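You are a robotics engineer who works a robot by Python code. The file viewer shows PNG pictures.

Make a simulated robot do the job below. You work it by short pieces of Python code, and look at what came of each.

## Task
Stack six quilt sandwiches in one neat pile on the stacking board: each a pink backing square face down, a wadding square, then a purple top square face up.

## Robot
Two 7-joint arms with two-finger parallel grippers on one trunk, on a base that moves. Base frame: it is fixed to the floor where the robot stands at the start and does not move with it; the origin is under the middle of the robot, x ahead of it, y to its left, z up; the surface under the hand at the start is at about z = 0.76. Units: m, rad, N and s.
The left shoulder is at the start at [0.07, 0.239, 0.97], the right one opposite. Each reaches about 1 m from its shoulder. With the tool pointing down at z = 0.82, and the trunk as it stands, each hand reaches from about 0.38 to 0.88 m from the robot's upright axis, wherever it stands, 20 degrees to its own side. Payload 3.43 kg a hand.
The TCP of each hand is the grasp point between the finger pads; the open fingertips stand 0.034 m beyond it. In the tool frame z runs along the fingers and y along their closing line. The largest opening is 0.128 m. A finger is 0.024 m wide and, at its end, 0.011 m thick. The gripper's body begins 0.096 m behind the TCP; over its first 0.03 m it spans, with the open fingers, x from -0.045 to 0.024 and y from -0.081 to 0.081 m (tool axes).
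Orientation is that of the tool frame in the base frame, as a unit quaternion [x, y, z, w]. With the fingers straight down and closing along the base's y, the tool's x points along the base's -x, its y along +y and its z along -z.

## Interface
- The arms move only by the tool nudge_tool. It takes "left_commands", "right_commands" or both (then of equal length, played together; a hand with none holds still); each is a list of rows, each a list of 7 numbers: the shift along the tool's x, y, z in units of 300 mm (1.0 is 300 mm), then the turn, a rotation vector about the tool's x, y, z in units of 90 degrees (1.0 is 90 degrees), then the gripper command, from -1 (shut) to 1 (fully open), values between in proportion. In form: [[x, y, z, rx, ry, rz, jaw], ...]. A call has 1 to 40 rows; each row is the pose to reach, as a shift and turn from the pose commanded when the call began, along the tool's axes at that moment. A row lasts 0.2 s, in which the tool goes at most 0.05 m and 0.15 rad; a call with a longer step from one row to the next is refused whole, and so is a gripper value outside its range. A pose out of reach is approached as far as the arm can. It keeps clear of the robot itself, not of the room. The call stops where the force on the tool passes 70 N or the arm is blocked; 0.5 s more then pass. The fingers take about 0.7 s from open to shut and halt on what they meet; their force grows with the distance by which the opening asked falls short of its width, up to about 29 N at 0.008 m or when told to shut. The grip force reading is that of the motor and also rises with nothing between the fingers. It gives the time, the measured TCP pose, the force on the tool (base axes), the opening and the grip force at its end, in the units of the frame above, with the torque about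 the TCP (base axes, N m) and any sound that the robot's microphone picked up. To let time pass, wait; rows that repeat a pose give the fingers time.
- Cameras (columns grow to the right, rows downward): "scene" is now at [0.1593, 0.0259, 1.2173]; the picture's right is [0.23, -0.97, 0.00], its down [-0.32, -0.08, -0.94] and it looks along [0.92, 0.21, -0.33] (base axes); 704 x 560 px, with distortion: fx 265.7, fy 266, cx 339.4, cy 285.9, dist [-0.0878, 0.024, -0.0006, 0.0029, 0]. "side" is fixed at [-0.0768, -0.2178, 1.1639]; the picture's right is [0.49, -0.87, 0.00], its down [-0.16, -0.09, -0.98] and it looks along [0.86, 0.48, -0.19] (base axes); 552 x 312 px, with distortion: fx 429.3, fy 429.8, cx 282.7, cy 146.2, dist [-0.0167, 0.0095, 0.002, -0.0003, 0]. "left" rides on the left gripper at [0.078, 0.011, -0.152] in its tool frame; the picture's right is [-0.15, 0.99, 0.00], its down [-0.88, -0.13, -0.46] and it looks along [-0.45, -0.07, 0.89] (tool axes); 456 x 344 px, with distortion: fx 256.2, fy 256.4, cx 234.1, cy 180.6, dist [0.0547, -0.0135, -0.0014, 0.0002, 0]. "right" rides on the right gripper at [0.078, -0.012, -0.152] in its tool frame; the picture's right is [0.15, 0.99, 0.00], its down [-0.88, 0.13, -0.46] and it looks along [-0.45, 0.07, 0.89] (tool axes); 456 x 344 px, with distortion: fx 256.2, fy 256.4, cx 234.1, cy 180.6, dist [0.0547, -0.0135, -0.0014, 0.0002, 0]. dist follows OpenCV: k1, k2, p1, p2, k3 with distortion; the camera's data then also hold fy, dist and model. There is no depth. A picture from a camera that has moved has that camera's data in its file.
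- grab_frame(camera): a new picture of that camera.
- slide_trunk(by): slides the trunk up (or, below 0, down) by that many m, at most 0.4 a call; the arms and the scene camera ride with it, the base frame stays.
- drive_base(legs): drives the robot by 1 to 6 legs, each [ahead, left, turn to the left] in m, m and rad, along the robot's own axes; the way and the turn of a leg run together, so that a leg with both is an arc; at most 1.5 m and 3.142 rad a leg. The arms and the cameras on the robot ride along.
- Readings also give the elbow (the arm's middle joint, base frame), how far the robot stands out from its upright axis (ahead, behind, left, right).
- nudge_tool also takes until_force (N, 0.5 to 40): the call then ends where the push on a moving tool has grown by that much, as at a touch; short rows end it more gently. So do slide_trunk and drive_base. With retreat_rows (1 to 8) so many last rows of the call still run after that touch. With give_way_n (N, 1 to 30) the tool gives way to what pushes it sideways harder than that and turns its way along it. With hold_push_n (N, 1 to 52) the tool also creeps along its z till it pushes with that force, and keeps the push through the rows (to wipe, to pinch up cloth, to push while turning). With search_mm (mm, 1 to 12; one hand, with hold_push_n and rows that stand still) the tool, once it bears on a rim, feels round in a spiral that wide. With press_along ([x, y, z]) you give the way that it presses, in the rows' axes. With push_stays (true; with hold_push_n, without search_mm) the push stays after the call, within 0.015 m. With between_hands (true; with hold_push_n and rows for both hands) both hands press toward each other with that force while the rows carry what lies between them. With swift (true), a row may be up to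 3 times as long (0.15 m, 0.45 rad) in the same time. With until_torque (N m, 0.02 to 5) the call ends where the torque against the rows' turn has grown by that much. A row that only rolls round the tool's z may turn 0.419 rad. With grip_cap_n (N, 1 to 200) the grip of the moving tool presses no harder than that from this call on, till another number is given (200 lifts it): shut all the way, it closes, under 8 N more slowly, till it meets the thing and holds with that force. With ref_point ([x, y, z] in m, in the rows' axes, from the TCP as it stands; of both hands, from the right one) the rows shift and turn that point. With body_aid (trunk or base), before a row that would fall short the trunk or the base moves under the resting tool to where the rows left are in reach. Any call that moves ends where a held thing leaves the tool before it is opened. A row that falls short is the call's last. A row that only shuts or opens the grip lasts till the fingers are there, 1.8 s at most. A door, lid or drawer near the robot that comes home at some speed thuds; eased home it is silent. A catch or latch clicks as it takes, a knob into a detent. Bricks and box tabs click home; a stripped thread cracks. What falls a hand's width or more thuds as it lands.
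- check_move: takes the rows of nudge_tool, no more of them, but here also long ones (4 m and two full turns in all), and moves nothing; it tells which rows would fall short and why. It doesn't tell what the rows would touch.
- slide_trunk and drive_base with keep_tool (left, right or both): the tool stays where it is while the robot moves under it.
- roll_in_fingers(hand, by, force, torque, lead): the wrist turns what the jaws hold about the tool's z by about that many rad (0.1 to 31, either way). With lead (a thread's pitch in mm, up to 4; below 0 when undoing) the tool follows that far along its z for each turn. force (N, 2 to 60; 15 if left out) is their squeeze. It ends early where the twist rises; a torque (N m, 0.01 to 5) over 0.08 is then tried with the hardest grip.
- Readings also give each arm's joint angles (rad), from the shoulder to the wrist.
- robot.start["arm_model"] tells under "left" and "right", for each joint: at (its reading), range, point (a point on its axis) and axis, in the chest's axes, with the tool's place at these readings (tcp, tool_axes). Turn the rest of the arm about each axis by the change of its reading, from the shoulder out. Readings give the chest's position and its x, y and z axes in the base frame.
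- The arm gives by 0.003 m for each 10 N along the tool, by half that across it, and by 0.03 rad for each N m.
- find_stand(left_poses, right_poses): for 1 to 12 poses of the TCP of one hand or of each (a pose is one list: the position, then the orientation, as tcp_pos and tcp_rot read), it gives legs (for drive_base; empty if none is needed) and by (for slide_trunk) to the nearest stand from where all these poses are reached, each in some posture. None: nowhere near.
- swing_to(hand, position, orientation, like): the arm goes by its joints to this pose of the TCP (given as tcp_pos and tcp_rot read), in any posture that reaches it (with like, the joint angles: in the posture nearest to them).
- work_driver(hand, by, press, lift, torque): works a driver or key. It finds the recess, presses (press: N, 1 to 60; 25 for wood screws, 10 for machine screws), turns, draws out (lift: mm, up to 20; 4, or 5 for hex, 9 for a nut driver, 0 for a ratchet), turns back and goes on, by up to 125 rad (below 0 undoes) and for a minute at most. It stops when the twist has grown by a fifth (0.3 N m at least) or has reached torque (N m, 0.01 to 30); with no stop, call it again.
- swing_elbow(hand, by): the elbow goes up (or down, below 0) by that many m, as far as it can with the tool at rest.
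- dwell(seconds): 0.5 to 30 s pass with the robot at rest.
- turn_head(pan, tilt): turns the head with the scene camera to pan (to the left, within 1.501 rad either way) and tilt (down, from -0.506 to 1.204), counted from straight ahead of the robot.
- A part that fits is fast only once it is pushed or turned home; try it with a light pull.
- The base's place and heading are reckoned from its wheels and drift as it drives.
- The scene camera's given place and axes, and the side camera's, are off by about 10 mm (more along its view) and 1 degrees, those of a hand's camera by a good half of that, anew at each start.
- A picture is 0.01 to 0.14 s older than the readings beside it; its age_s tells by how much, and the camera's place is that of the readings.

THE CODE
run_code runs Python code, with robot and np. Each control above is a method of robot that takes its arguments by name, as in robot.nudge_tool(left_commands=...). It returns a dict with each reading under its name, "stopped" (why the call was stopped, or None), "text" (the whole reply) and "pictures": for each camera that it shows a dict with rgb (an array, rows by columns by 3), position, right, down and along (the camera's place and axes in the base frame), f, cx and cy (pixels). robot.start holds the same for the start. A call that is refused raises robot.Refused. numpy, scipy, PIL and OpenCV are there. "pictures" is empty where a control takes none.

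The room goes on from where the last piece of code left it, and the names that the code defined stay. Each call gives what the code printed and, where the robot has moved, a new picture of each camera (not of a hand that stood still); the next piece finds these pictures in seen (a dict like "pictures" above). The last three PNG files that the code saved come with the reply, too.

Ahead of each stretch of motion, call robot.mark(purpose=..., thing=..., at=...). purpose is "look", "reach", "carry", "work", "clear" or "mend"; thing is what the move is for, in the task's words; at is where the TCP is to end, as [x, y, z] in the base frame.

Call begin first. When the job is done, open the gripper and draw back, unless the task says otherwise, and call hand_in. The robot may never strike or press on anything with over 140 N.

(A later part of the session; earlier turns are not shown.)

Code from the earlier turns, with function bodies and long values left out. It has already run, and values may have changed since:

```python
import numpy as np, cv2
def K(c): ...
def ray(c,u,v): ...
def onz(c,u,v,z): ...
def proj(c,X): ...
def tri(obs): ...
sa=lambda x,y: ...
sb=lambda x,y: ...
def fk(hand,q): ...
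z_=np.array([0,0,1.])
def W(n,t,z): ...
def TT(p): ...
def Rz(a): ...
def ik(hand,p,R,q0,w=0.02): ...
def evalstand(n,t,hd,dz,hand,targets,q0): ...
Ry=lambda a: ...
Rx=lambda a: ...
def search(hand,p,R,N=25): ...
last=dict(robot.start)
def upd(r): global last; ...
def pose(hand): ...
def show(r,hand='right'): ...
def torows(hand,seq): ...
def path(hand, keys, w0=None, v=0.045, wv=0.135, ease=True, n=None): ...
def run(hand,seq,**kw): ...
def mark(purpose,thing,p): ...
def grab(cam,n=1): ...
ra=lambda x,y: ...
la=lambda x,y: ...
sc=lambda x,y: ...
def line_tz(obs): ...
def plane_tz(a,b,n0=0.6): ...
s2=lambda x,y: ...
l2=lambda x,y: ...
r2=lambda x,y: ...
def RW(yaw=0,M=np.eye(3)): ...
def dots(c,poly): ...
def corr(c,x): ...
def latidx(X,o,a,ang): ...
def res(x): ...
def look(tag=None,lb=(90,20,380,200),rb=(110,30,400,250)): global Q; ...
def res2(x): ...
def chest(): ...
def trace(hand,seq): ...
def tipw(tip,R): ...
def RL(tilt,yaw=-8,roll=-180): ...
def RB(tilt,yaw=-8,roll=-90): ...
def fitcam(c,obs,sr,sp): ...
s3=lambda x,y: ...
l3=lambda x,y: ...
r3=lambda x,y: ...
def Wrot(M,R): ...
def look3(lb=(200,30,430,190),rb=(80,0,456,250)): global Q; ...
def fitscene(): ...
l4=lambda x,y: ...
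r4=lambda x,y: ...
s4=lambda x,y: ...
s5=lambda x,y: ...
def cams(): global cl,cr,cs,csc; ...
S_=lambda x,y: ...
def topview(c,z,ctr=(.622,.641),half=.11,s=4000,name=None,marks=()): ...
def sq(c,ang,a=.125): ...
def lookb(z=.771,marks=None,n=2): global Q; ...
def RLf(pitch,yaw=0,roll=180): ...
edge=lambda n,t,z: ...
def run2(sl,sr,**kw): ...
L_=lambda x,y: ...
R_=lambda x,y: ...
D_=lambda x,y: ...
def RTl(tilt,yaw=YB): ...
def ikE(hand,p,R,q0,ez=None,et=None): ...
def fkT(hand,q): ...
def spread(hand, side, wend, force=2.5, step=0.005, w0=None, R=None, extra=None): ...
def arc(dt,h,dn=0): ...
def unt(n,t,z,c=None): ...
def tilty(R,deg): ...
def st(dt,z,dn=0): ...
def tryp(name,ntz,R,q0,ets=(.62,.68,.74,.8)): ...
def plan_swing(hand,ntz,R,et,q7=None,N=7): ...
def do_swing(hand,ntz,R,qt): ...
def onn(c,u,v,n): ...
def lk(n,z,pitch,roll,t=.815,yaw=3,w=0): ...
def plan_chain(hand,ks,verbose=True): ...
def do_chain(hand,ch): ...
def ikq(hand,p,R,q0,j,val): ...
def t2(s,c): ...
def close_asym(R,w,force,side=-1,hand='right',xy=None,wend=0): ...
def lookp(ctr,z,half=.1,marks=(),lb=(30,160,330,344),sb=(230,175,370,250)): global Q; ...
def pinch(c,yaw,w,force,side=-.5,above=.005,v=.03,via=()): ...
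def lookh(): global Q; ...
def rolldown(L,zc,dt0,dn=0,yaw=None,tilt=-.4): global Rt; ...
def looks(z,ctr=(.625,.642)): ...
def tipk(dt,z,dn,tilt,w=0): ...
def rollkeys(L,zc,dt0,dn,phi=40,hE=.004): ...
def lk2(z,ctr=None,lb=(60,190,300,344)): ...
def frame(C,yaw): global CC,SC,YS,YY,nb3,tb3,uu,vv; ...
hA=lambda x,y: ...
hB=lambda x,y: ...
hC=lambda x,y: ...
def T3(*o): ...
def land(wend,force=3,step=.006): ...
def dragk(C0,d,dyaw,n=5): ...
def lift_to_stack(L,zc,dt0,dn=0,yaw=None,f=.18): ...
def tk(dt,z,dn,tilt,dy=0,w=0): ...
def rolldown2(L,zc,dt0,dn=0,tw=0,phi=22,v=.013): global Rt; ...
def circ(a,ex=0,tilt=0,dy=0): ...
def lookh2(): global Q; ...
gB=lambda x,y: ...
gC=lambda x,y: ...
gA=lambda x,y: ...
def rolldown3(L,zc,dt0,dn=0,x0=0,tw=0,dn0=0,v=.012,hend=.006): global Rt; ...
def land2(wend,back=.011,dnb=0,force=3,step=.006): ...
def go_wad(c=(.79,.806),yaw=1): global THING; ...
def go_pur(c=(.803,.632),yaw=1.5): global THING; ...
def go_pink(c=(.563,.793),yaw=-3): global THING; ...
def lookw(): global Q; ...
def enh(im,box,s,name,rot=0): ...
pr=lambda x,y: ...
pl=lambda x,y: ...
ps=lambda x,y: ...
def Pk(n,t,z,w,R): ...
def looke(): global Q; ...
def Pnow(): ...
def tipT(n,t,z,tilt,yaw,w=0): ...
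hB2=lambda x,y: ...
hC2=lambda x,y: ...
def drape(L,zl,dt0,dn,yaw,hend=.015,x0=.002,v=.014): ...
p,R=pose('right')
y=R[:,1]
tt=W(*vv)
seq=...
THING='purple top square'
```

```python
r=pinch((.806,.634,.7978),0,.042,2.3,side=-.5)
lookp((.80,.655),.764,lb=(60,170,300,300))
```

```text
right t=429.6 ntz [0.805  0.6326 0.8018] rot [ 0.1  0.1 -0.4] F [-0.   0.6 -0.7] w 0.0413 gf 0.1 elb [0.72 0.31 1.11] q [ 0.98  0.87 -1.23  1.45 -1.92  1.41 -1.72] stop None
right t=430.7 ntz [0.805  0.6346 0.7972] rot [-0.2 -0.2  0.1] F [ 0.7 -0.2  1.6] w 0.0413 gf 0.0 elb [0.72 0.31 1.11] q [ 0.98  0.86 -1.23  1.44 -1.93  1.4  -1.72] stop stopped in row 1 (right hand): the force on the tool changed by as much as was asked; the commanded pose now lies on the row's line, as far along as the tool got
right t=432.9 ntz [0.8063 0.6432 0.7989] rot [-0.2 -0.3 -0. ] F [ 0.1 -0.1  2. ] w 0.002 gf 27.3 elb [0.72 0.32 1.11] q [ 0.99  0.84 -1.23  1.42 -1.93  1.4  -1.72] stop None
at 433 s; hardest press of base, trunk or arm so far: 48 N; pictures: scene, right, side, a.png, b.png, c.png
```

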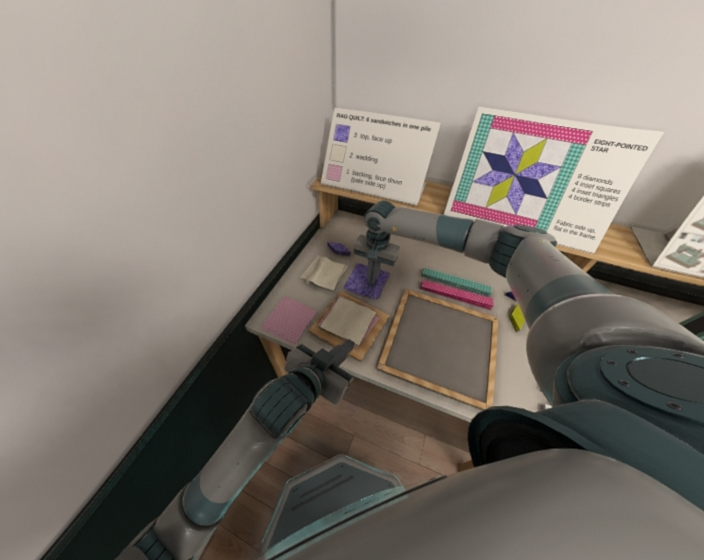

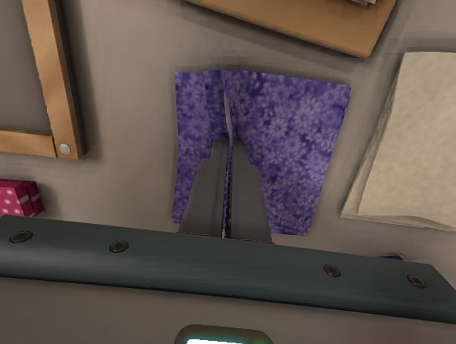

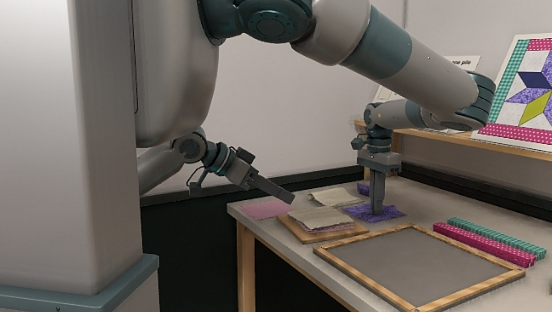

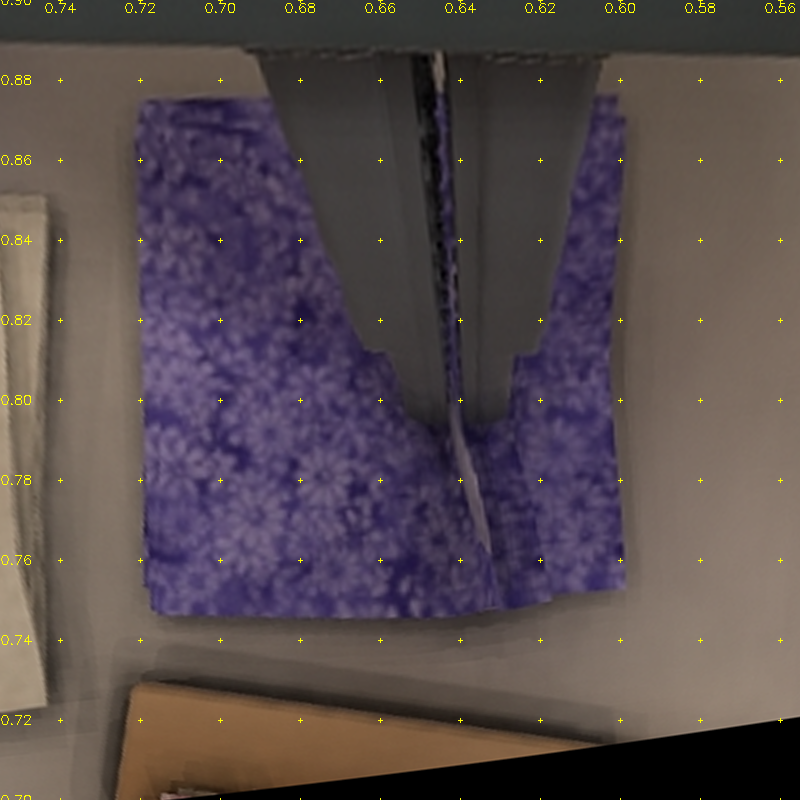

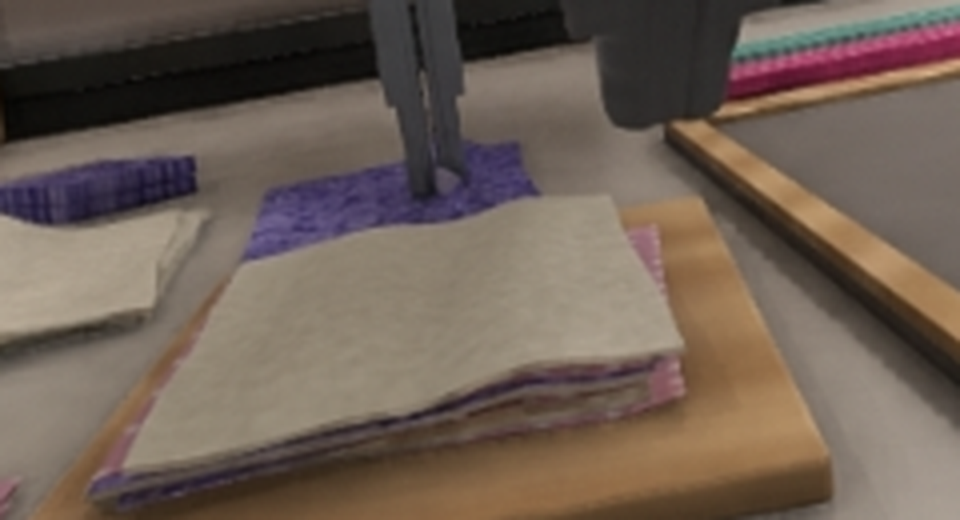

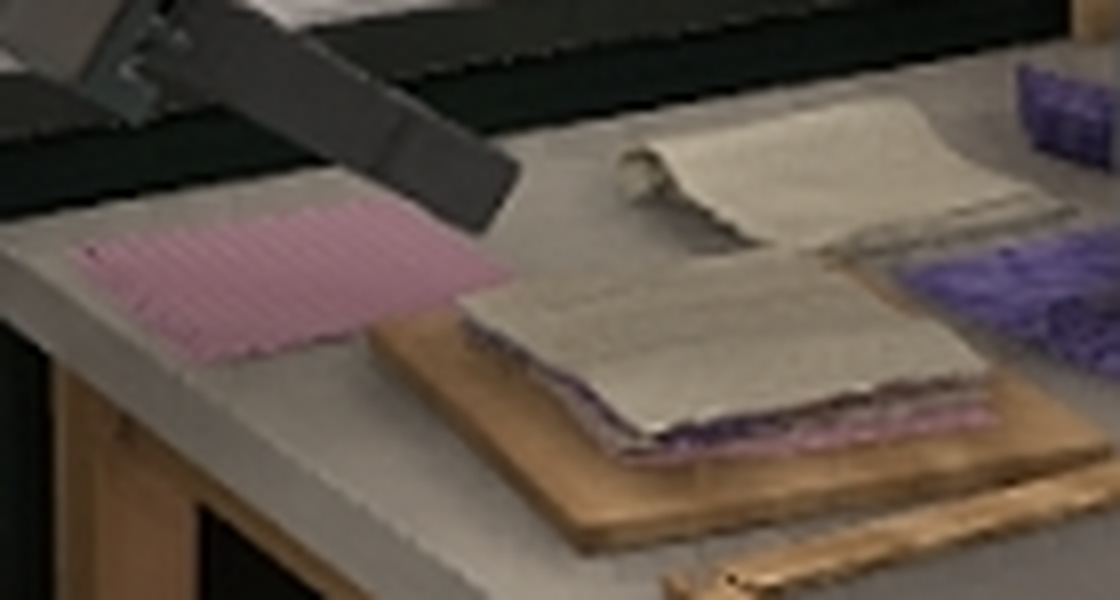

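```python
frame((.625,.650),-5);L=.0745;zc=.8203;dt0=.0615-.011;dn=-.0015
r=lift_to_stack(L,zc,dt0+.001,dn,YY);lookh()
```

```text
right t=435.7 ntz [0.6265 0.7021 0.9087] rot [ 0.   0.  -4.8] F [0.6 0.1 1. ] w 0.002 gf 27.3 elb [0.72 0.38 1.12] q [ 1.09  0.73 -1.22  1.89 -1.91  1.69 -1.1 ] stop None
at 436 s; hardest press of base, trunk or arm so far: 48 N; pictures: scene, right, side, a.png, b.png, c.png
```

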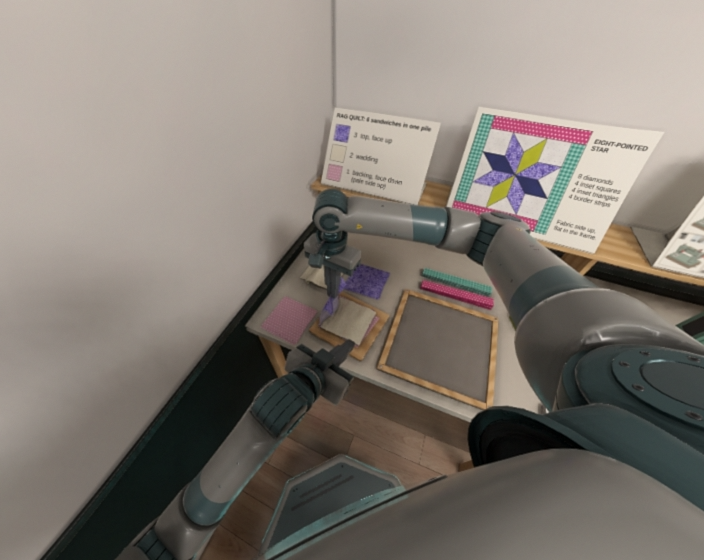

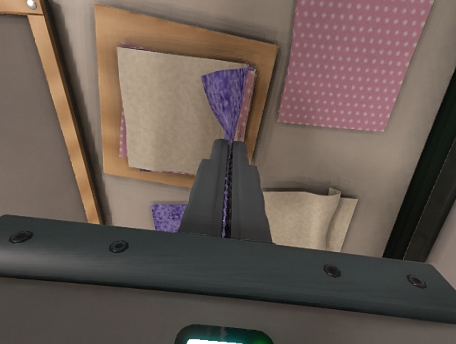

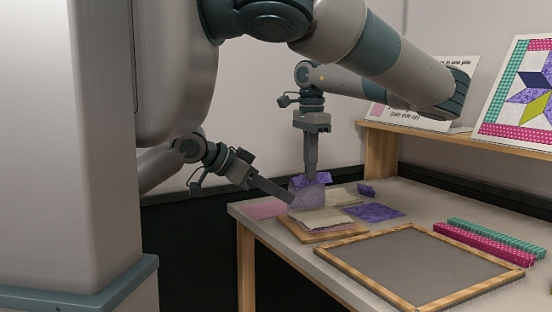

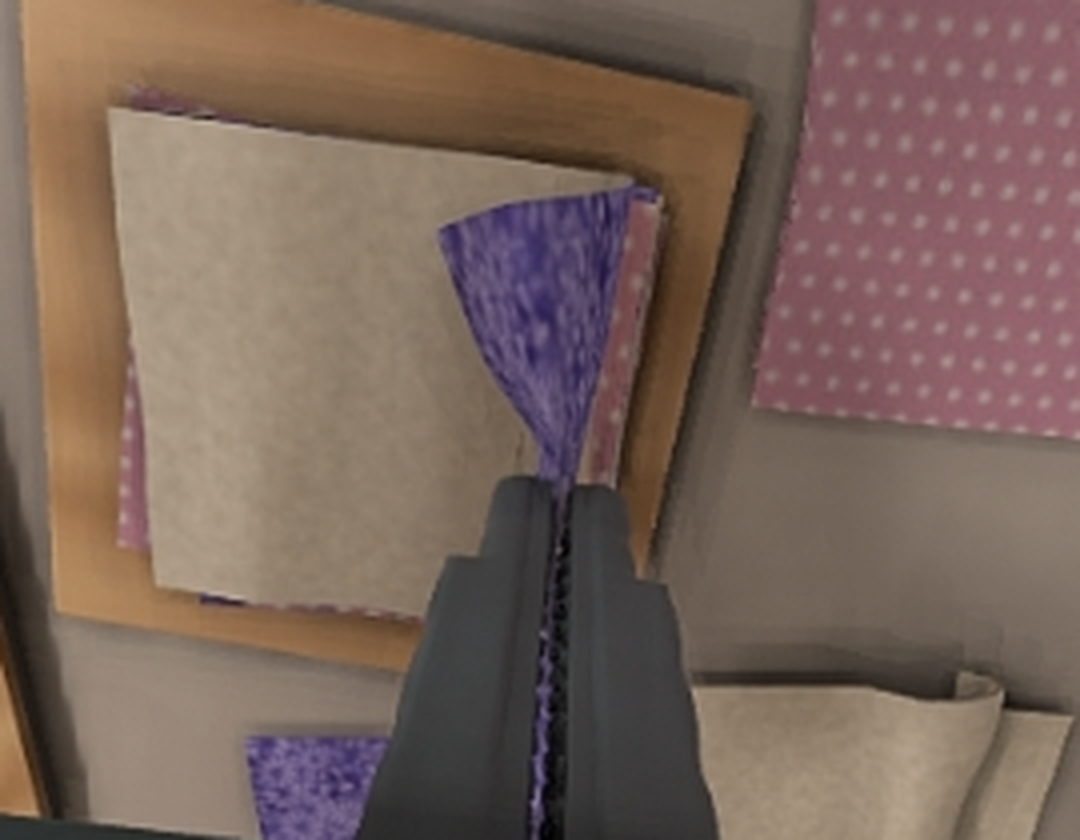

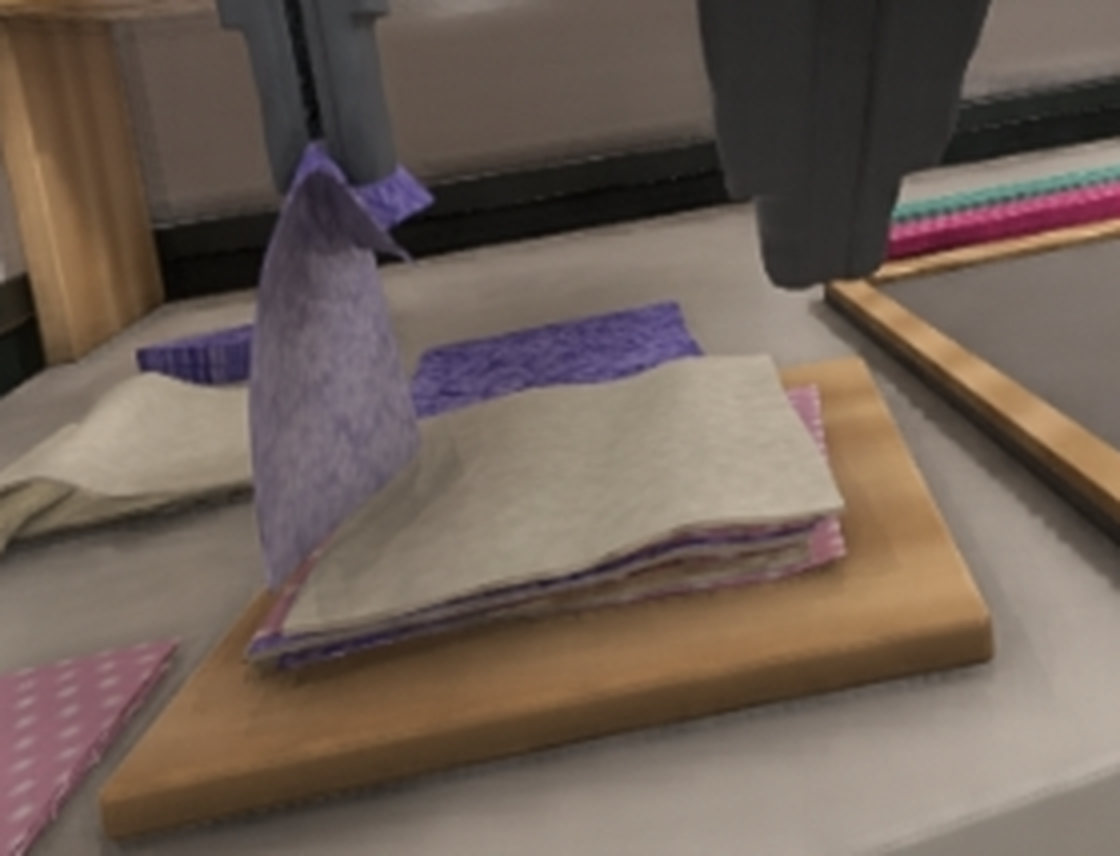

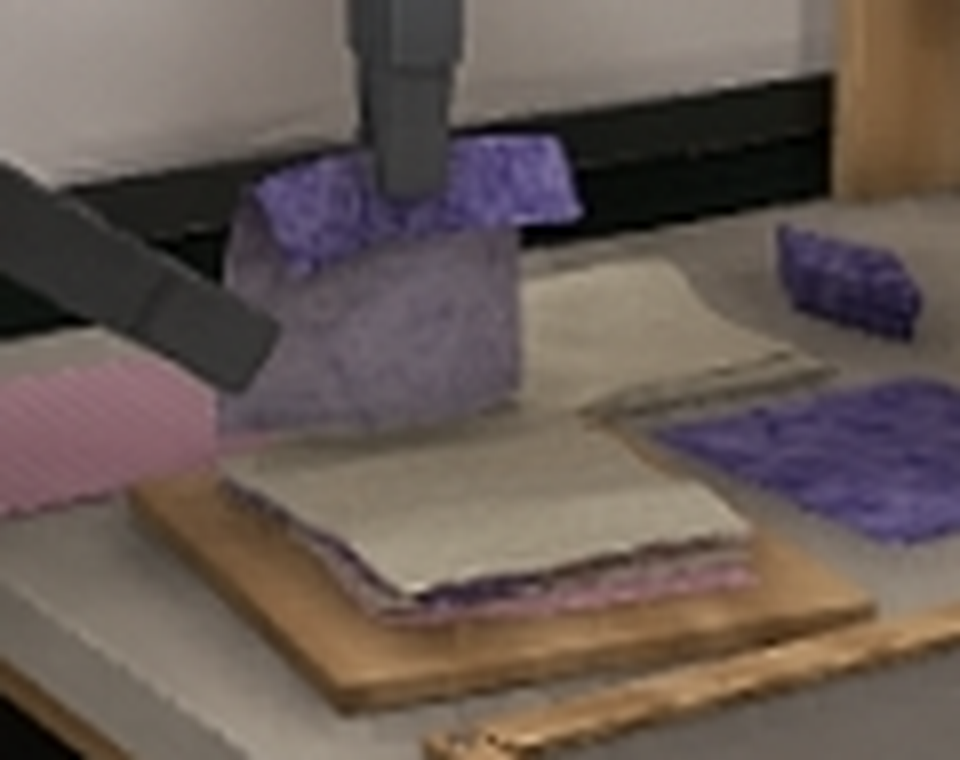

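```python
T3(hA(633,184),hB(272,588),hC(215,432));T3(hB(412,420),hC(520,397));T3(hB(419,450),hC(450,420));T3(hB(345,510),hC(310,425));print('wad');T3(hB(284,629),hC(222,463));print(sq(CC,YY,.123), TT(st(dt0,0,0)))
```

```text
[0.5664 0.7144 0.7948] [0.0013, 0.0018, 0.0015]
[0.6763 0.7021 0.7909] [0.0004, 0.0004]
[0.6433 0.6948 0.7913] [0.0007, 0.0007]
[0.5944 0.7034 0.7965] [0.0011, 0.0011]
wad
[0.5654 0.7113 0.7856] [0.0002, 0.0002]
[[0.6916 0.7059]
 [0.6809 0.5834]
 [0.5584 0.5941]
 [0.5691 0.7166]] [0.6294 0.7003 0.    ]
at 436 s; hardest press of base, trunk or arm so far: 48 N; pictures: none, as the robot has not moved
```

```python
r=rolldown3(L,zc,dt0,dn,x0=.000,tw=0,dn0=.001);lk2(.786)
```

```text
right t=439.1 ntz [0.6238 0.6275 0.8238] rot [ 0.1  0.1 -5.3] F [-0.7 -0.6 -1.3] w 0.002 gf 27.2 elb [0.71 0.3  1.09] q [ 0.91  0.87 -1.27  1.99 -2.04  1.53 -1.11] stop None
at 439 s; hardest press of base, trunk or arm so far: 48 N; pictures: scene, right, side, a.png, b.png, c.png
```

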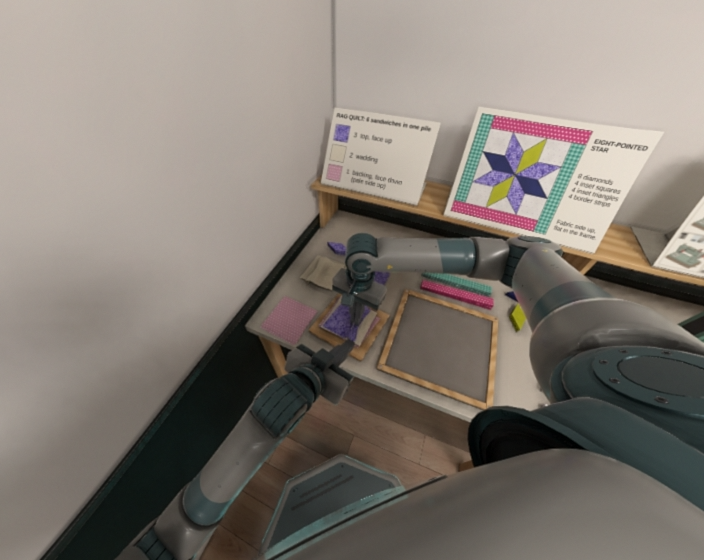

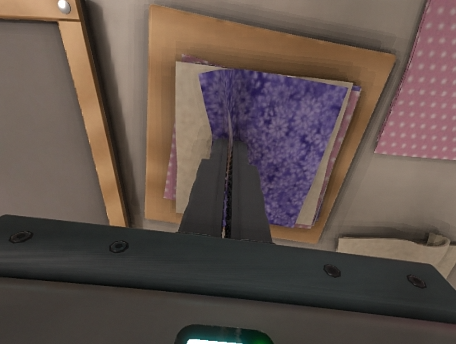

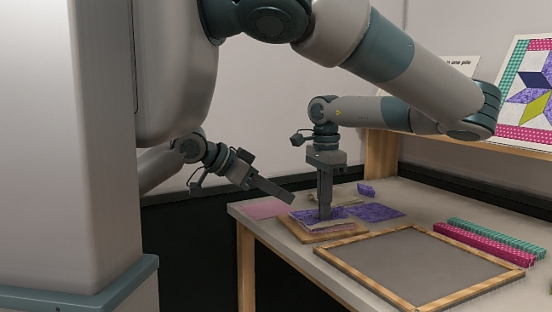

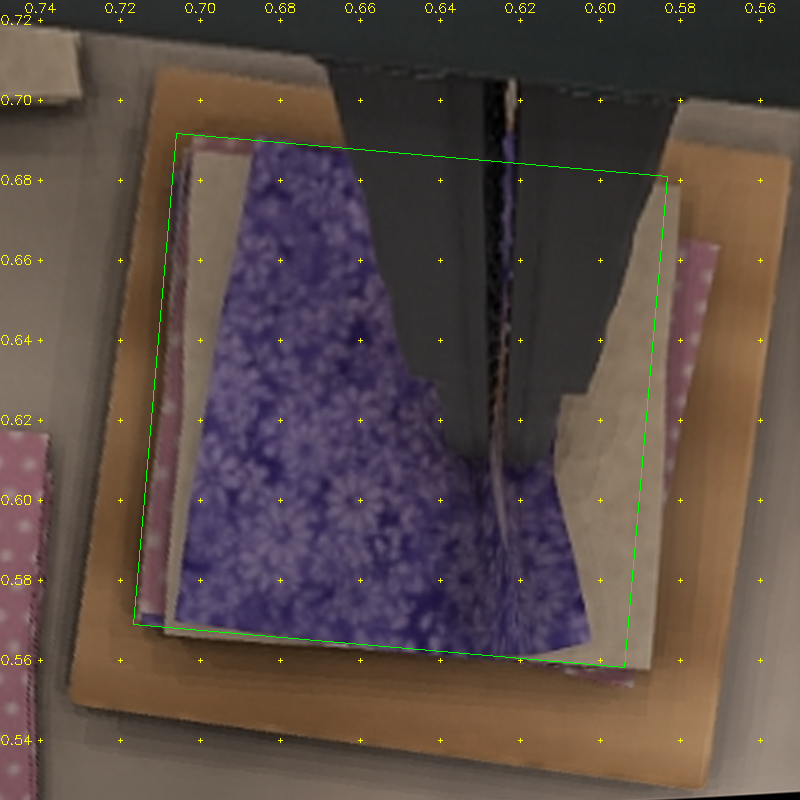

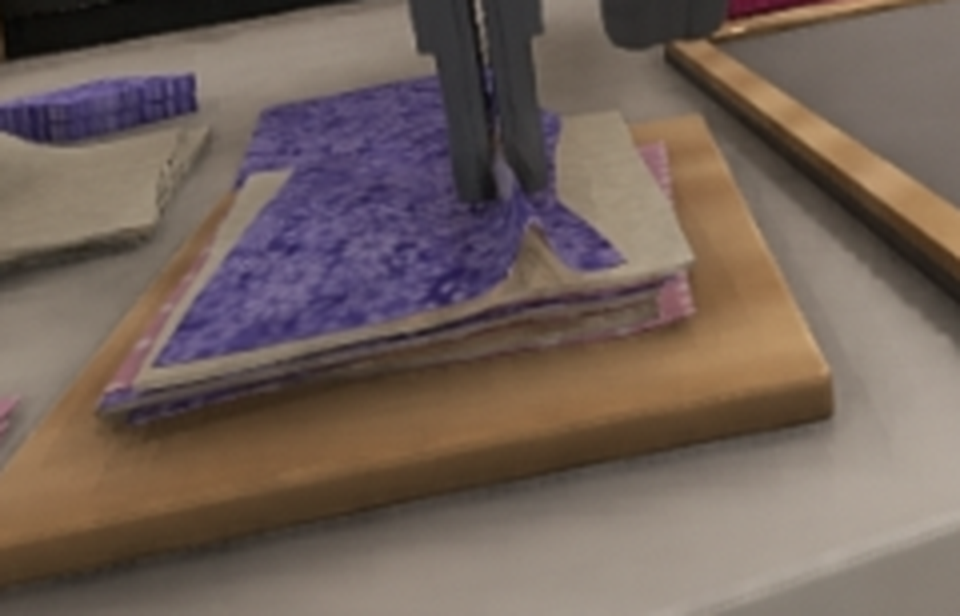

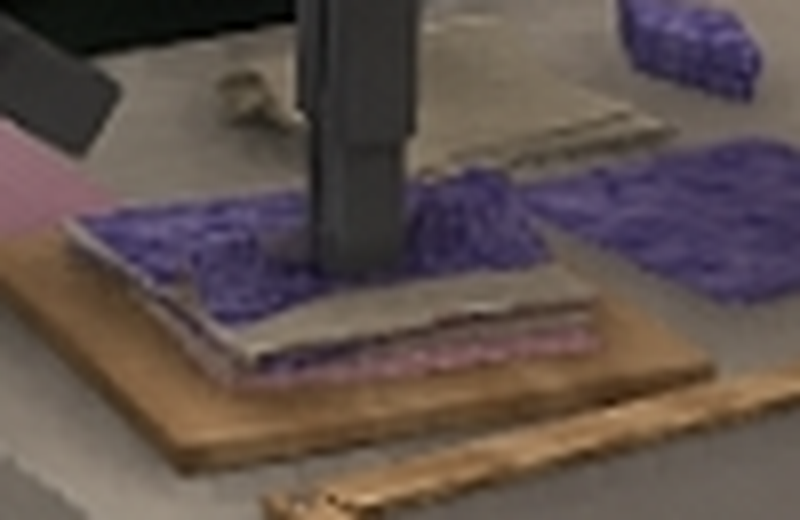

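```python
r=land2(.041,back=.014,dnb=.0);lk2(.786)
```

```text
right t=440.2 ntz [0.6238 0.6265 0.82  ] rot [ 0.1  0.1 -5.1] F [ 0.1 -0.   0.8] w 0.002 gf 27.6 elb [0.71 0.3  1.09] q [ 0.91  0.87 -1.27  1.98 -2.04  1.53 -1.12] stop stopped in row 1 (right hand): the force on the tool changed by as much as was asked; the commanded pose now lies on the row's line, as far along as the tool got
contact 0.82 expected 0.8203
right t=443.1 ntz [0.6223 0.6191 0.8197] rot [-0.5  0.2 -5.2] F [ 0.2 -0.9  2.5] w 0.041 gf 0.1 elb [0.71 0.3  1.09] q [ 0.9   0.88 -1.28  1.99 -2.04  1.53 -1.11] stop None
at 443 s; hardest press of base, trunk or arm so far: 48 N; pictures: scene, right, side, a.png, b.png, c.png
```

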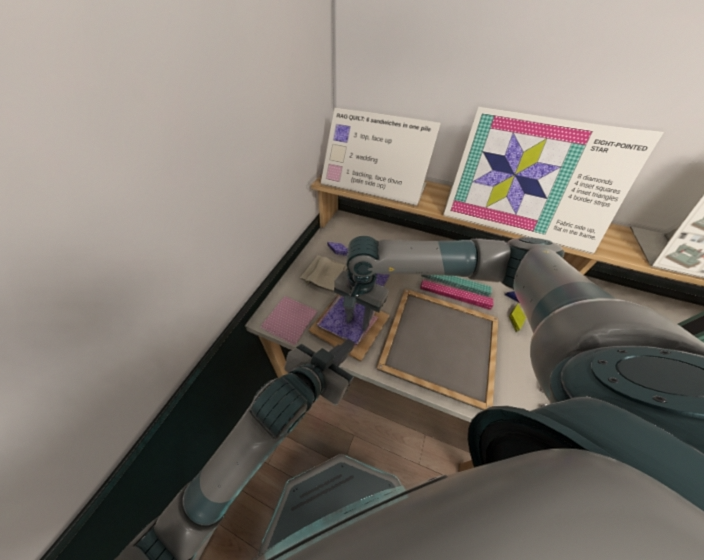

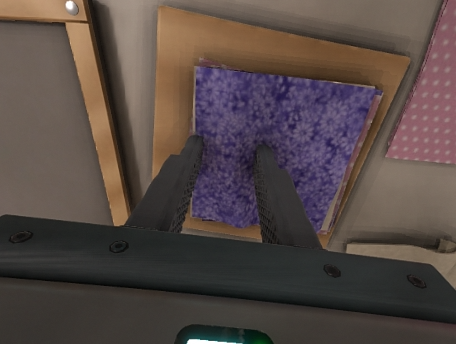

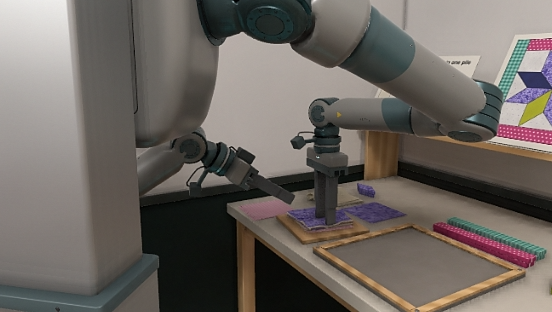

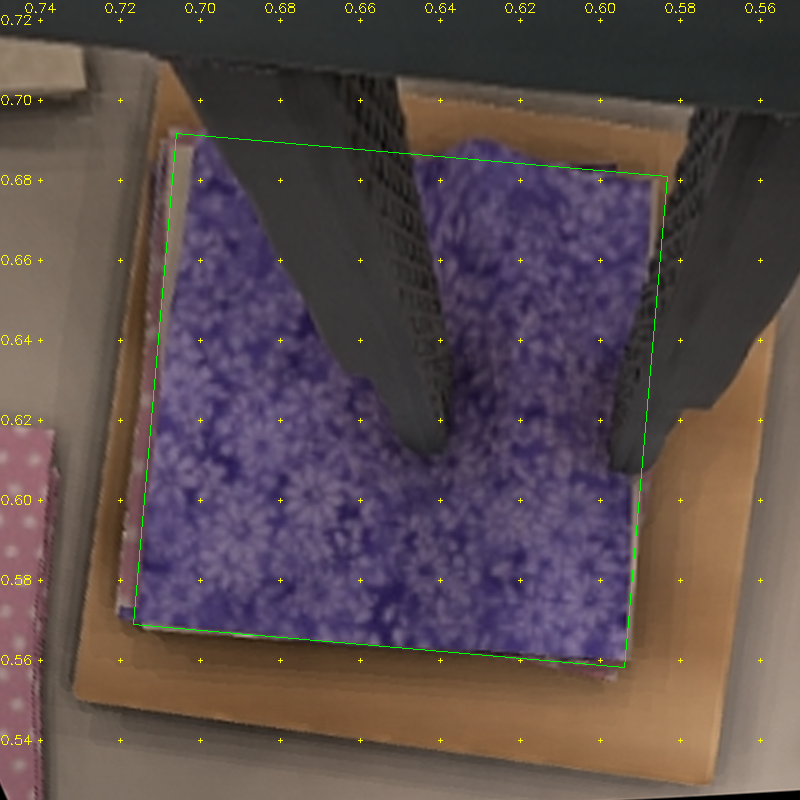

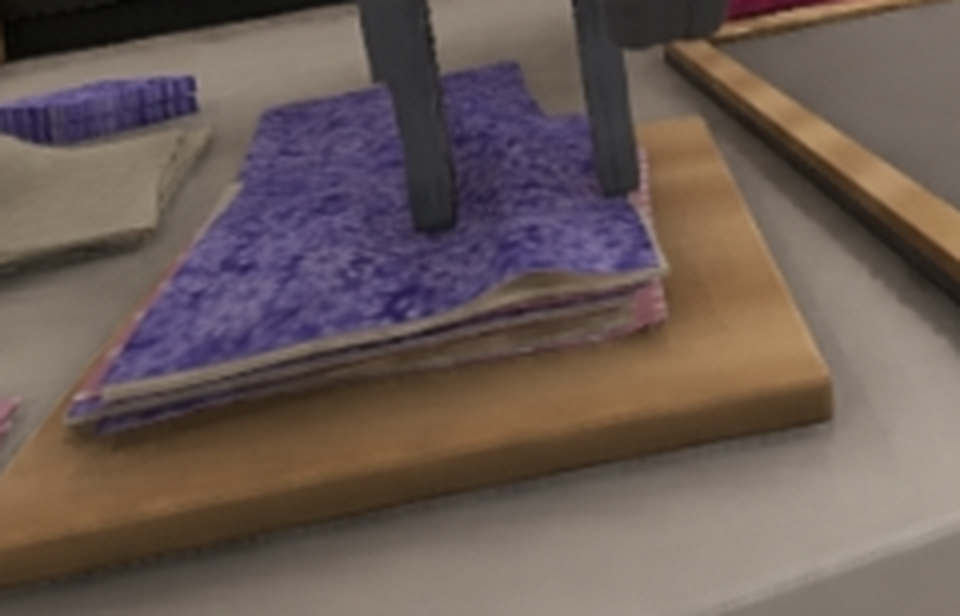

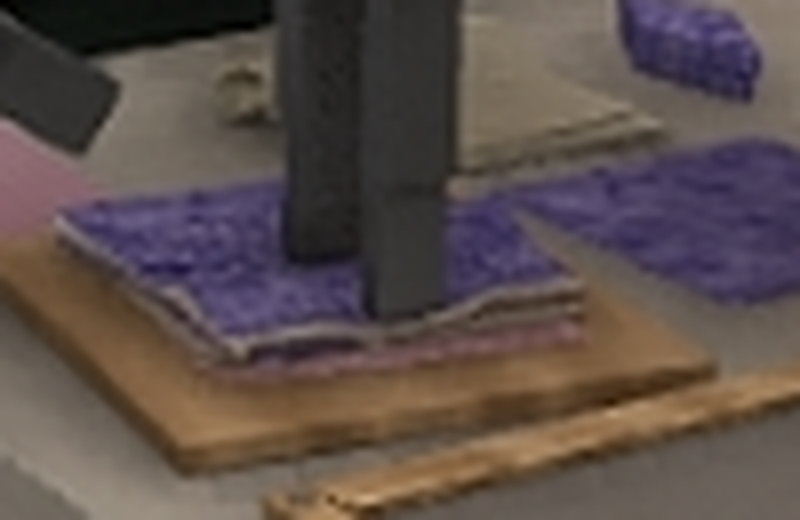

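```python
frame((.625,.651),-5.3)
lk2(.786)
```

```text
at 443 s; hardest press of base, trunk or arm so far: 48 N; pictures: a.png, b.png, c.png
```

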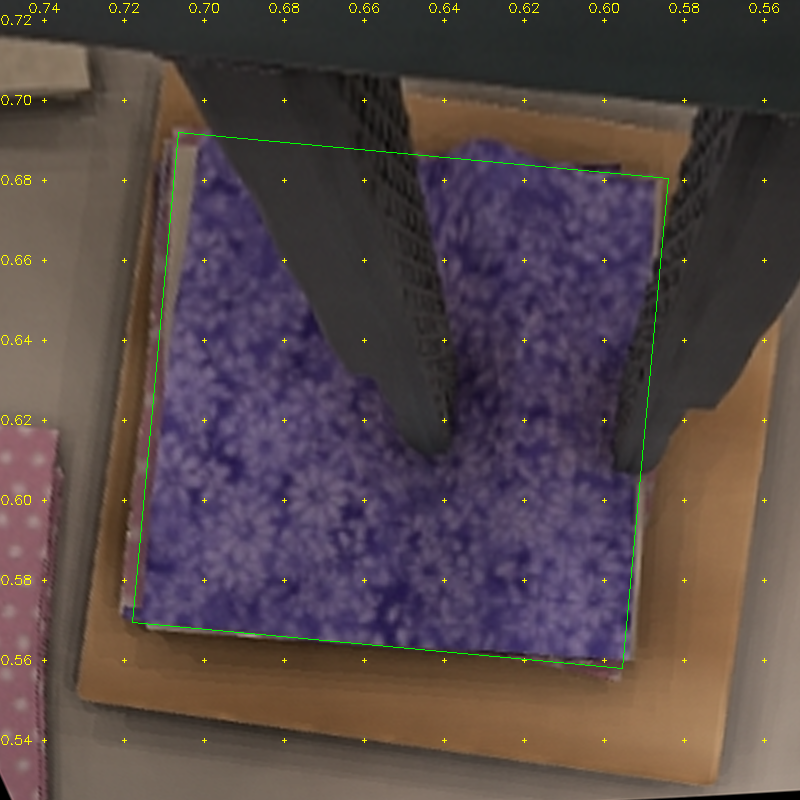

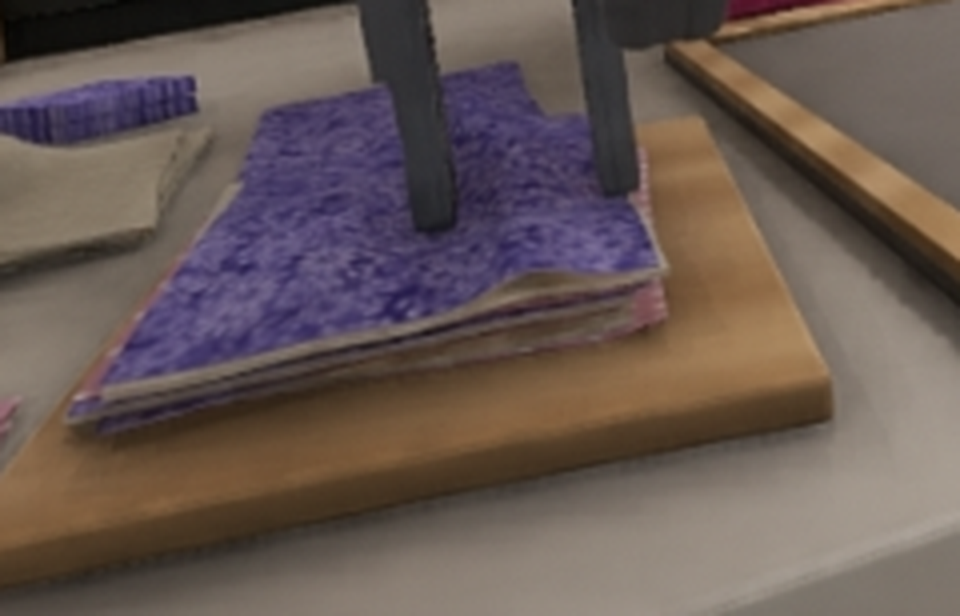

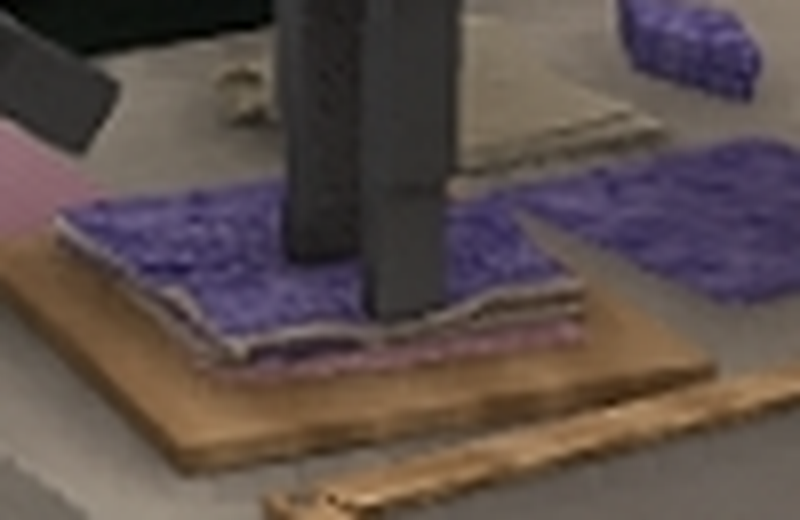

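```python
THING='purple top square'
p,R=pose('right');Rs=RW(-5.3);pe=W(.670,.634,.820)
mark('work',THING,pe)
r=run('right',path('right',[(p+z_*.012,R,.043),((p+pe)/2+z_*.016,Rs,.048),(pe+z_*.012,Rs,.05),(pe+z_*.005,Rs,.05)],v=.02))
r=run('right',[(pe-z_*.006,Rs,.05)],until_force=1.5)
p0,_=pose('right');p0=np.r_[pe[:2],p0[2]]
r=run('right',[(p0,Rs,.05),(p0+Rs[:,1]*.0005,Rs,.0545),(p0+Rs[:,1]*.001,Rs,.059),(p0+Rs[:,1]*.001,Rs,.059)],hold_push_n=2.5)
lk2(.786)
```

```text
right t=444.9 ntz [0.6695 0.635  0.8237] rot [-0.   0.1 -5. ] F [-0.3 -0.5  0.5] w 0.0502 gf 0.1 elb [0.72 0.3  1.1 ] q [ 0.94  0.88 -1.25  1.86 -2.    1.51 -1.24] stop None
right t=446.1 ntz [0.6703 0.6331 0.8197] rot [ 0.   0.3 -5. ] F [-0.1  0.7  1.1] w 0.0502 gf 0.1 elb [0.72 0.3  1.09] q [ 0.93  0.88 -1.26  1.86 -2.    1.5  -1.24] stop stopped in row 1 (right hand): the force on the tool changed by as much as was asked; the commanded pose now lies on the row's line, as far along as the tool got
right t=447.2 ntz [0.6704 0.6366 0.8195] rot [-0.3 -0.3 -5.6] F [-0.  -1.4  2.6] w 0.0585 gf 0.0 elb [0.72 0.31 1.09] q [ 0.94  0.87 -1.26  1.86 -2.01  1.51 -1.23] stop None
at 447 s; hardest press of base, trunk or arm so far: 48 N; pictures: scene, right, side, a.png, b.png, c.png
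```

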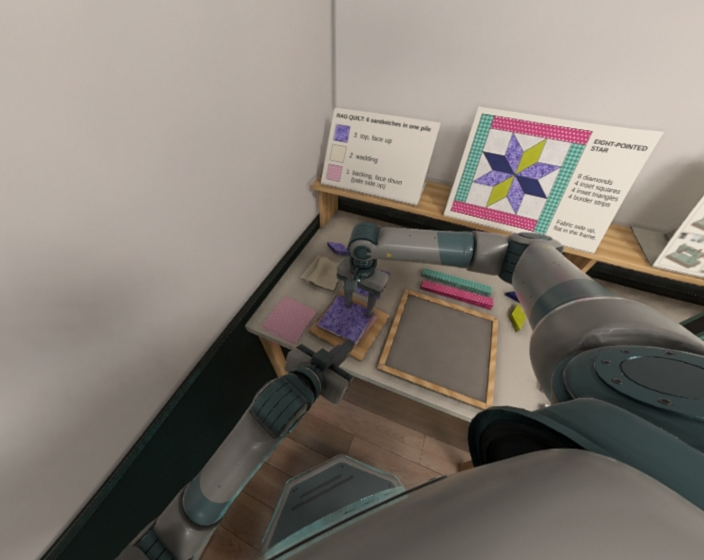

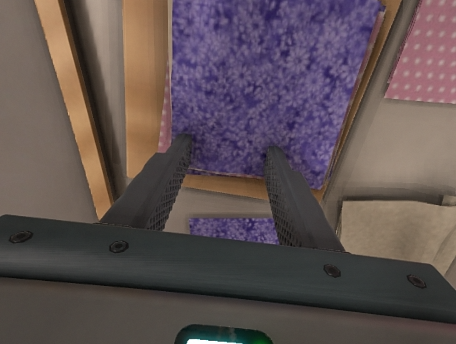

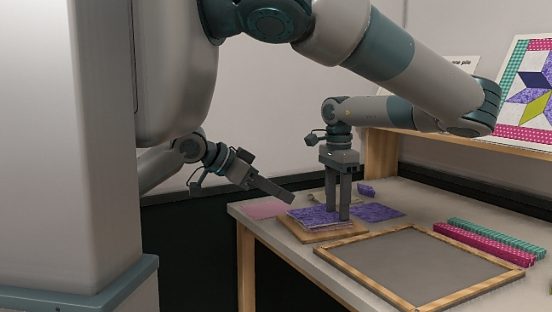

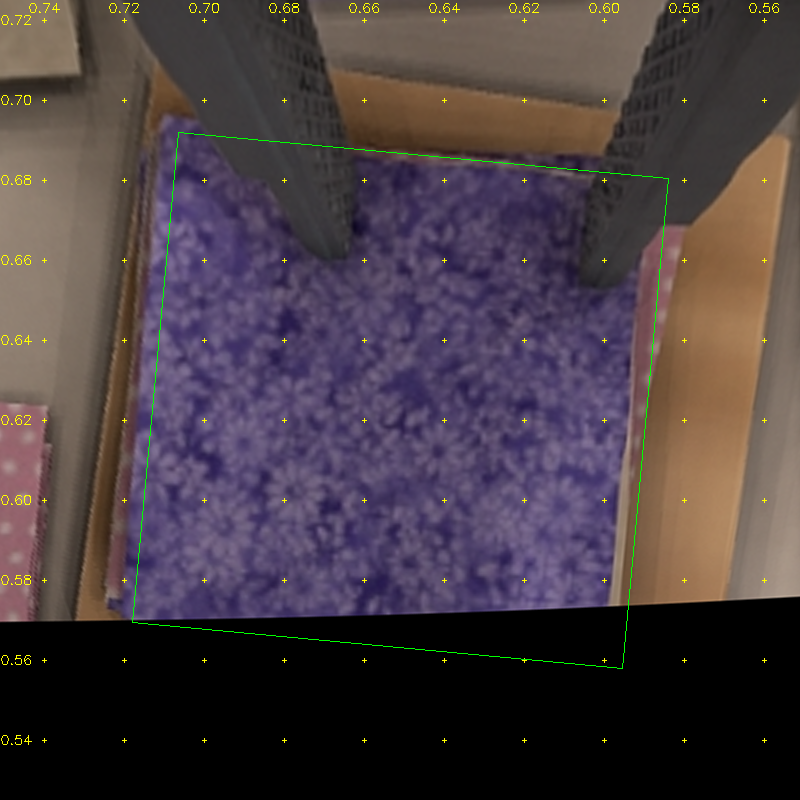

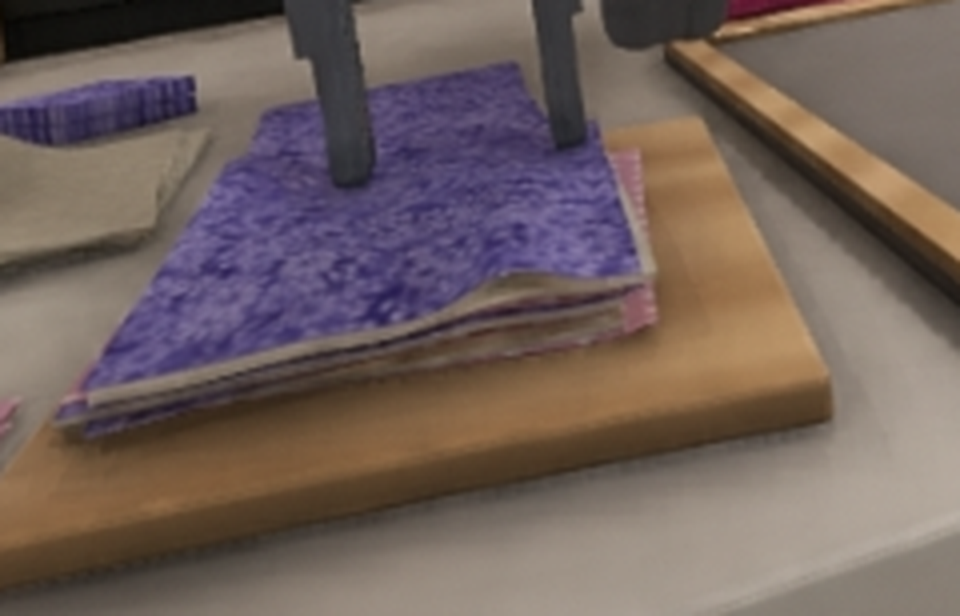

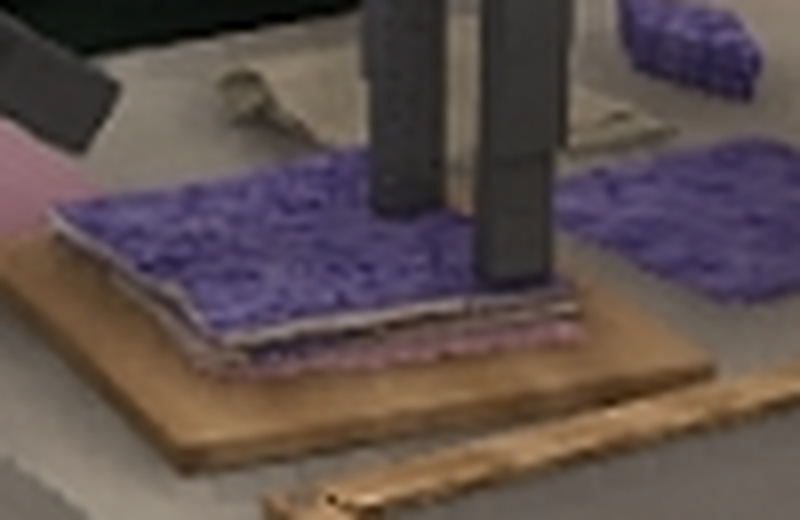

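```python
THING='pink backing square';p,R=pose('right');c=(.563,.794);mark('reach',THING,W(c[0],c[1],.796))
r=run('right',path('right',[(p+z_*.022,R,last['right_width']+.001),(W(.615,.715,p[2]+.036),RW(-4),.048),(W(c[0],c[1],.842),RW(-3),.042)],v=.038))
lookp((.565,.815),.763,lb=(0,170,300,344))
```

```text
right t=449.3 ntz [0.5618 0.7943 0.8416] rot [-0.  -0.3 -2.9] F [-0.3  0.5 -0.8] w 0.0426 gf 0.1 elb [0.67 0.47 1.08] q [ 1.05  0.46 -1.3   1.67 -2.04  1.63 -1.09] stop None
at 449 s; hardest press of base, trunk or arm so far: 48 N; pictures: scene, right, side, a.png, b.png, c.png
```

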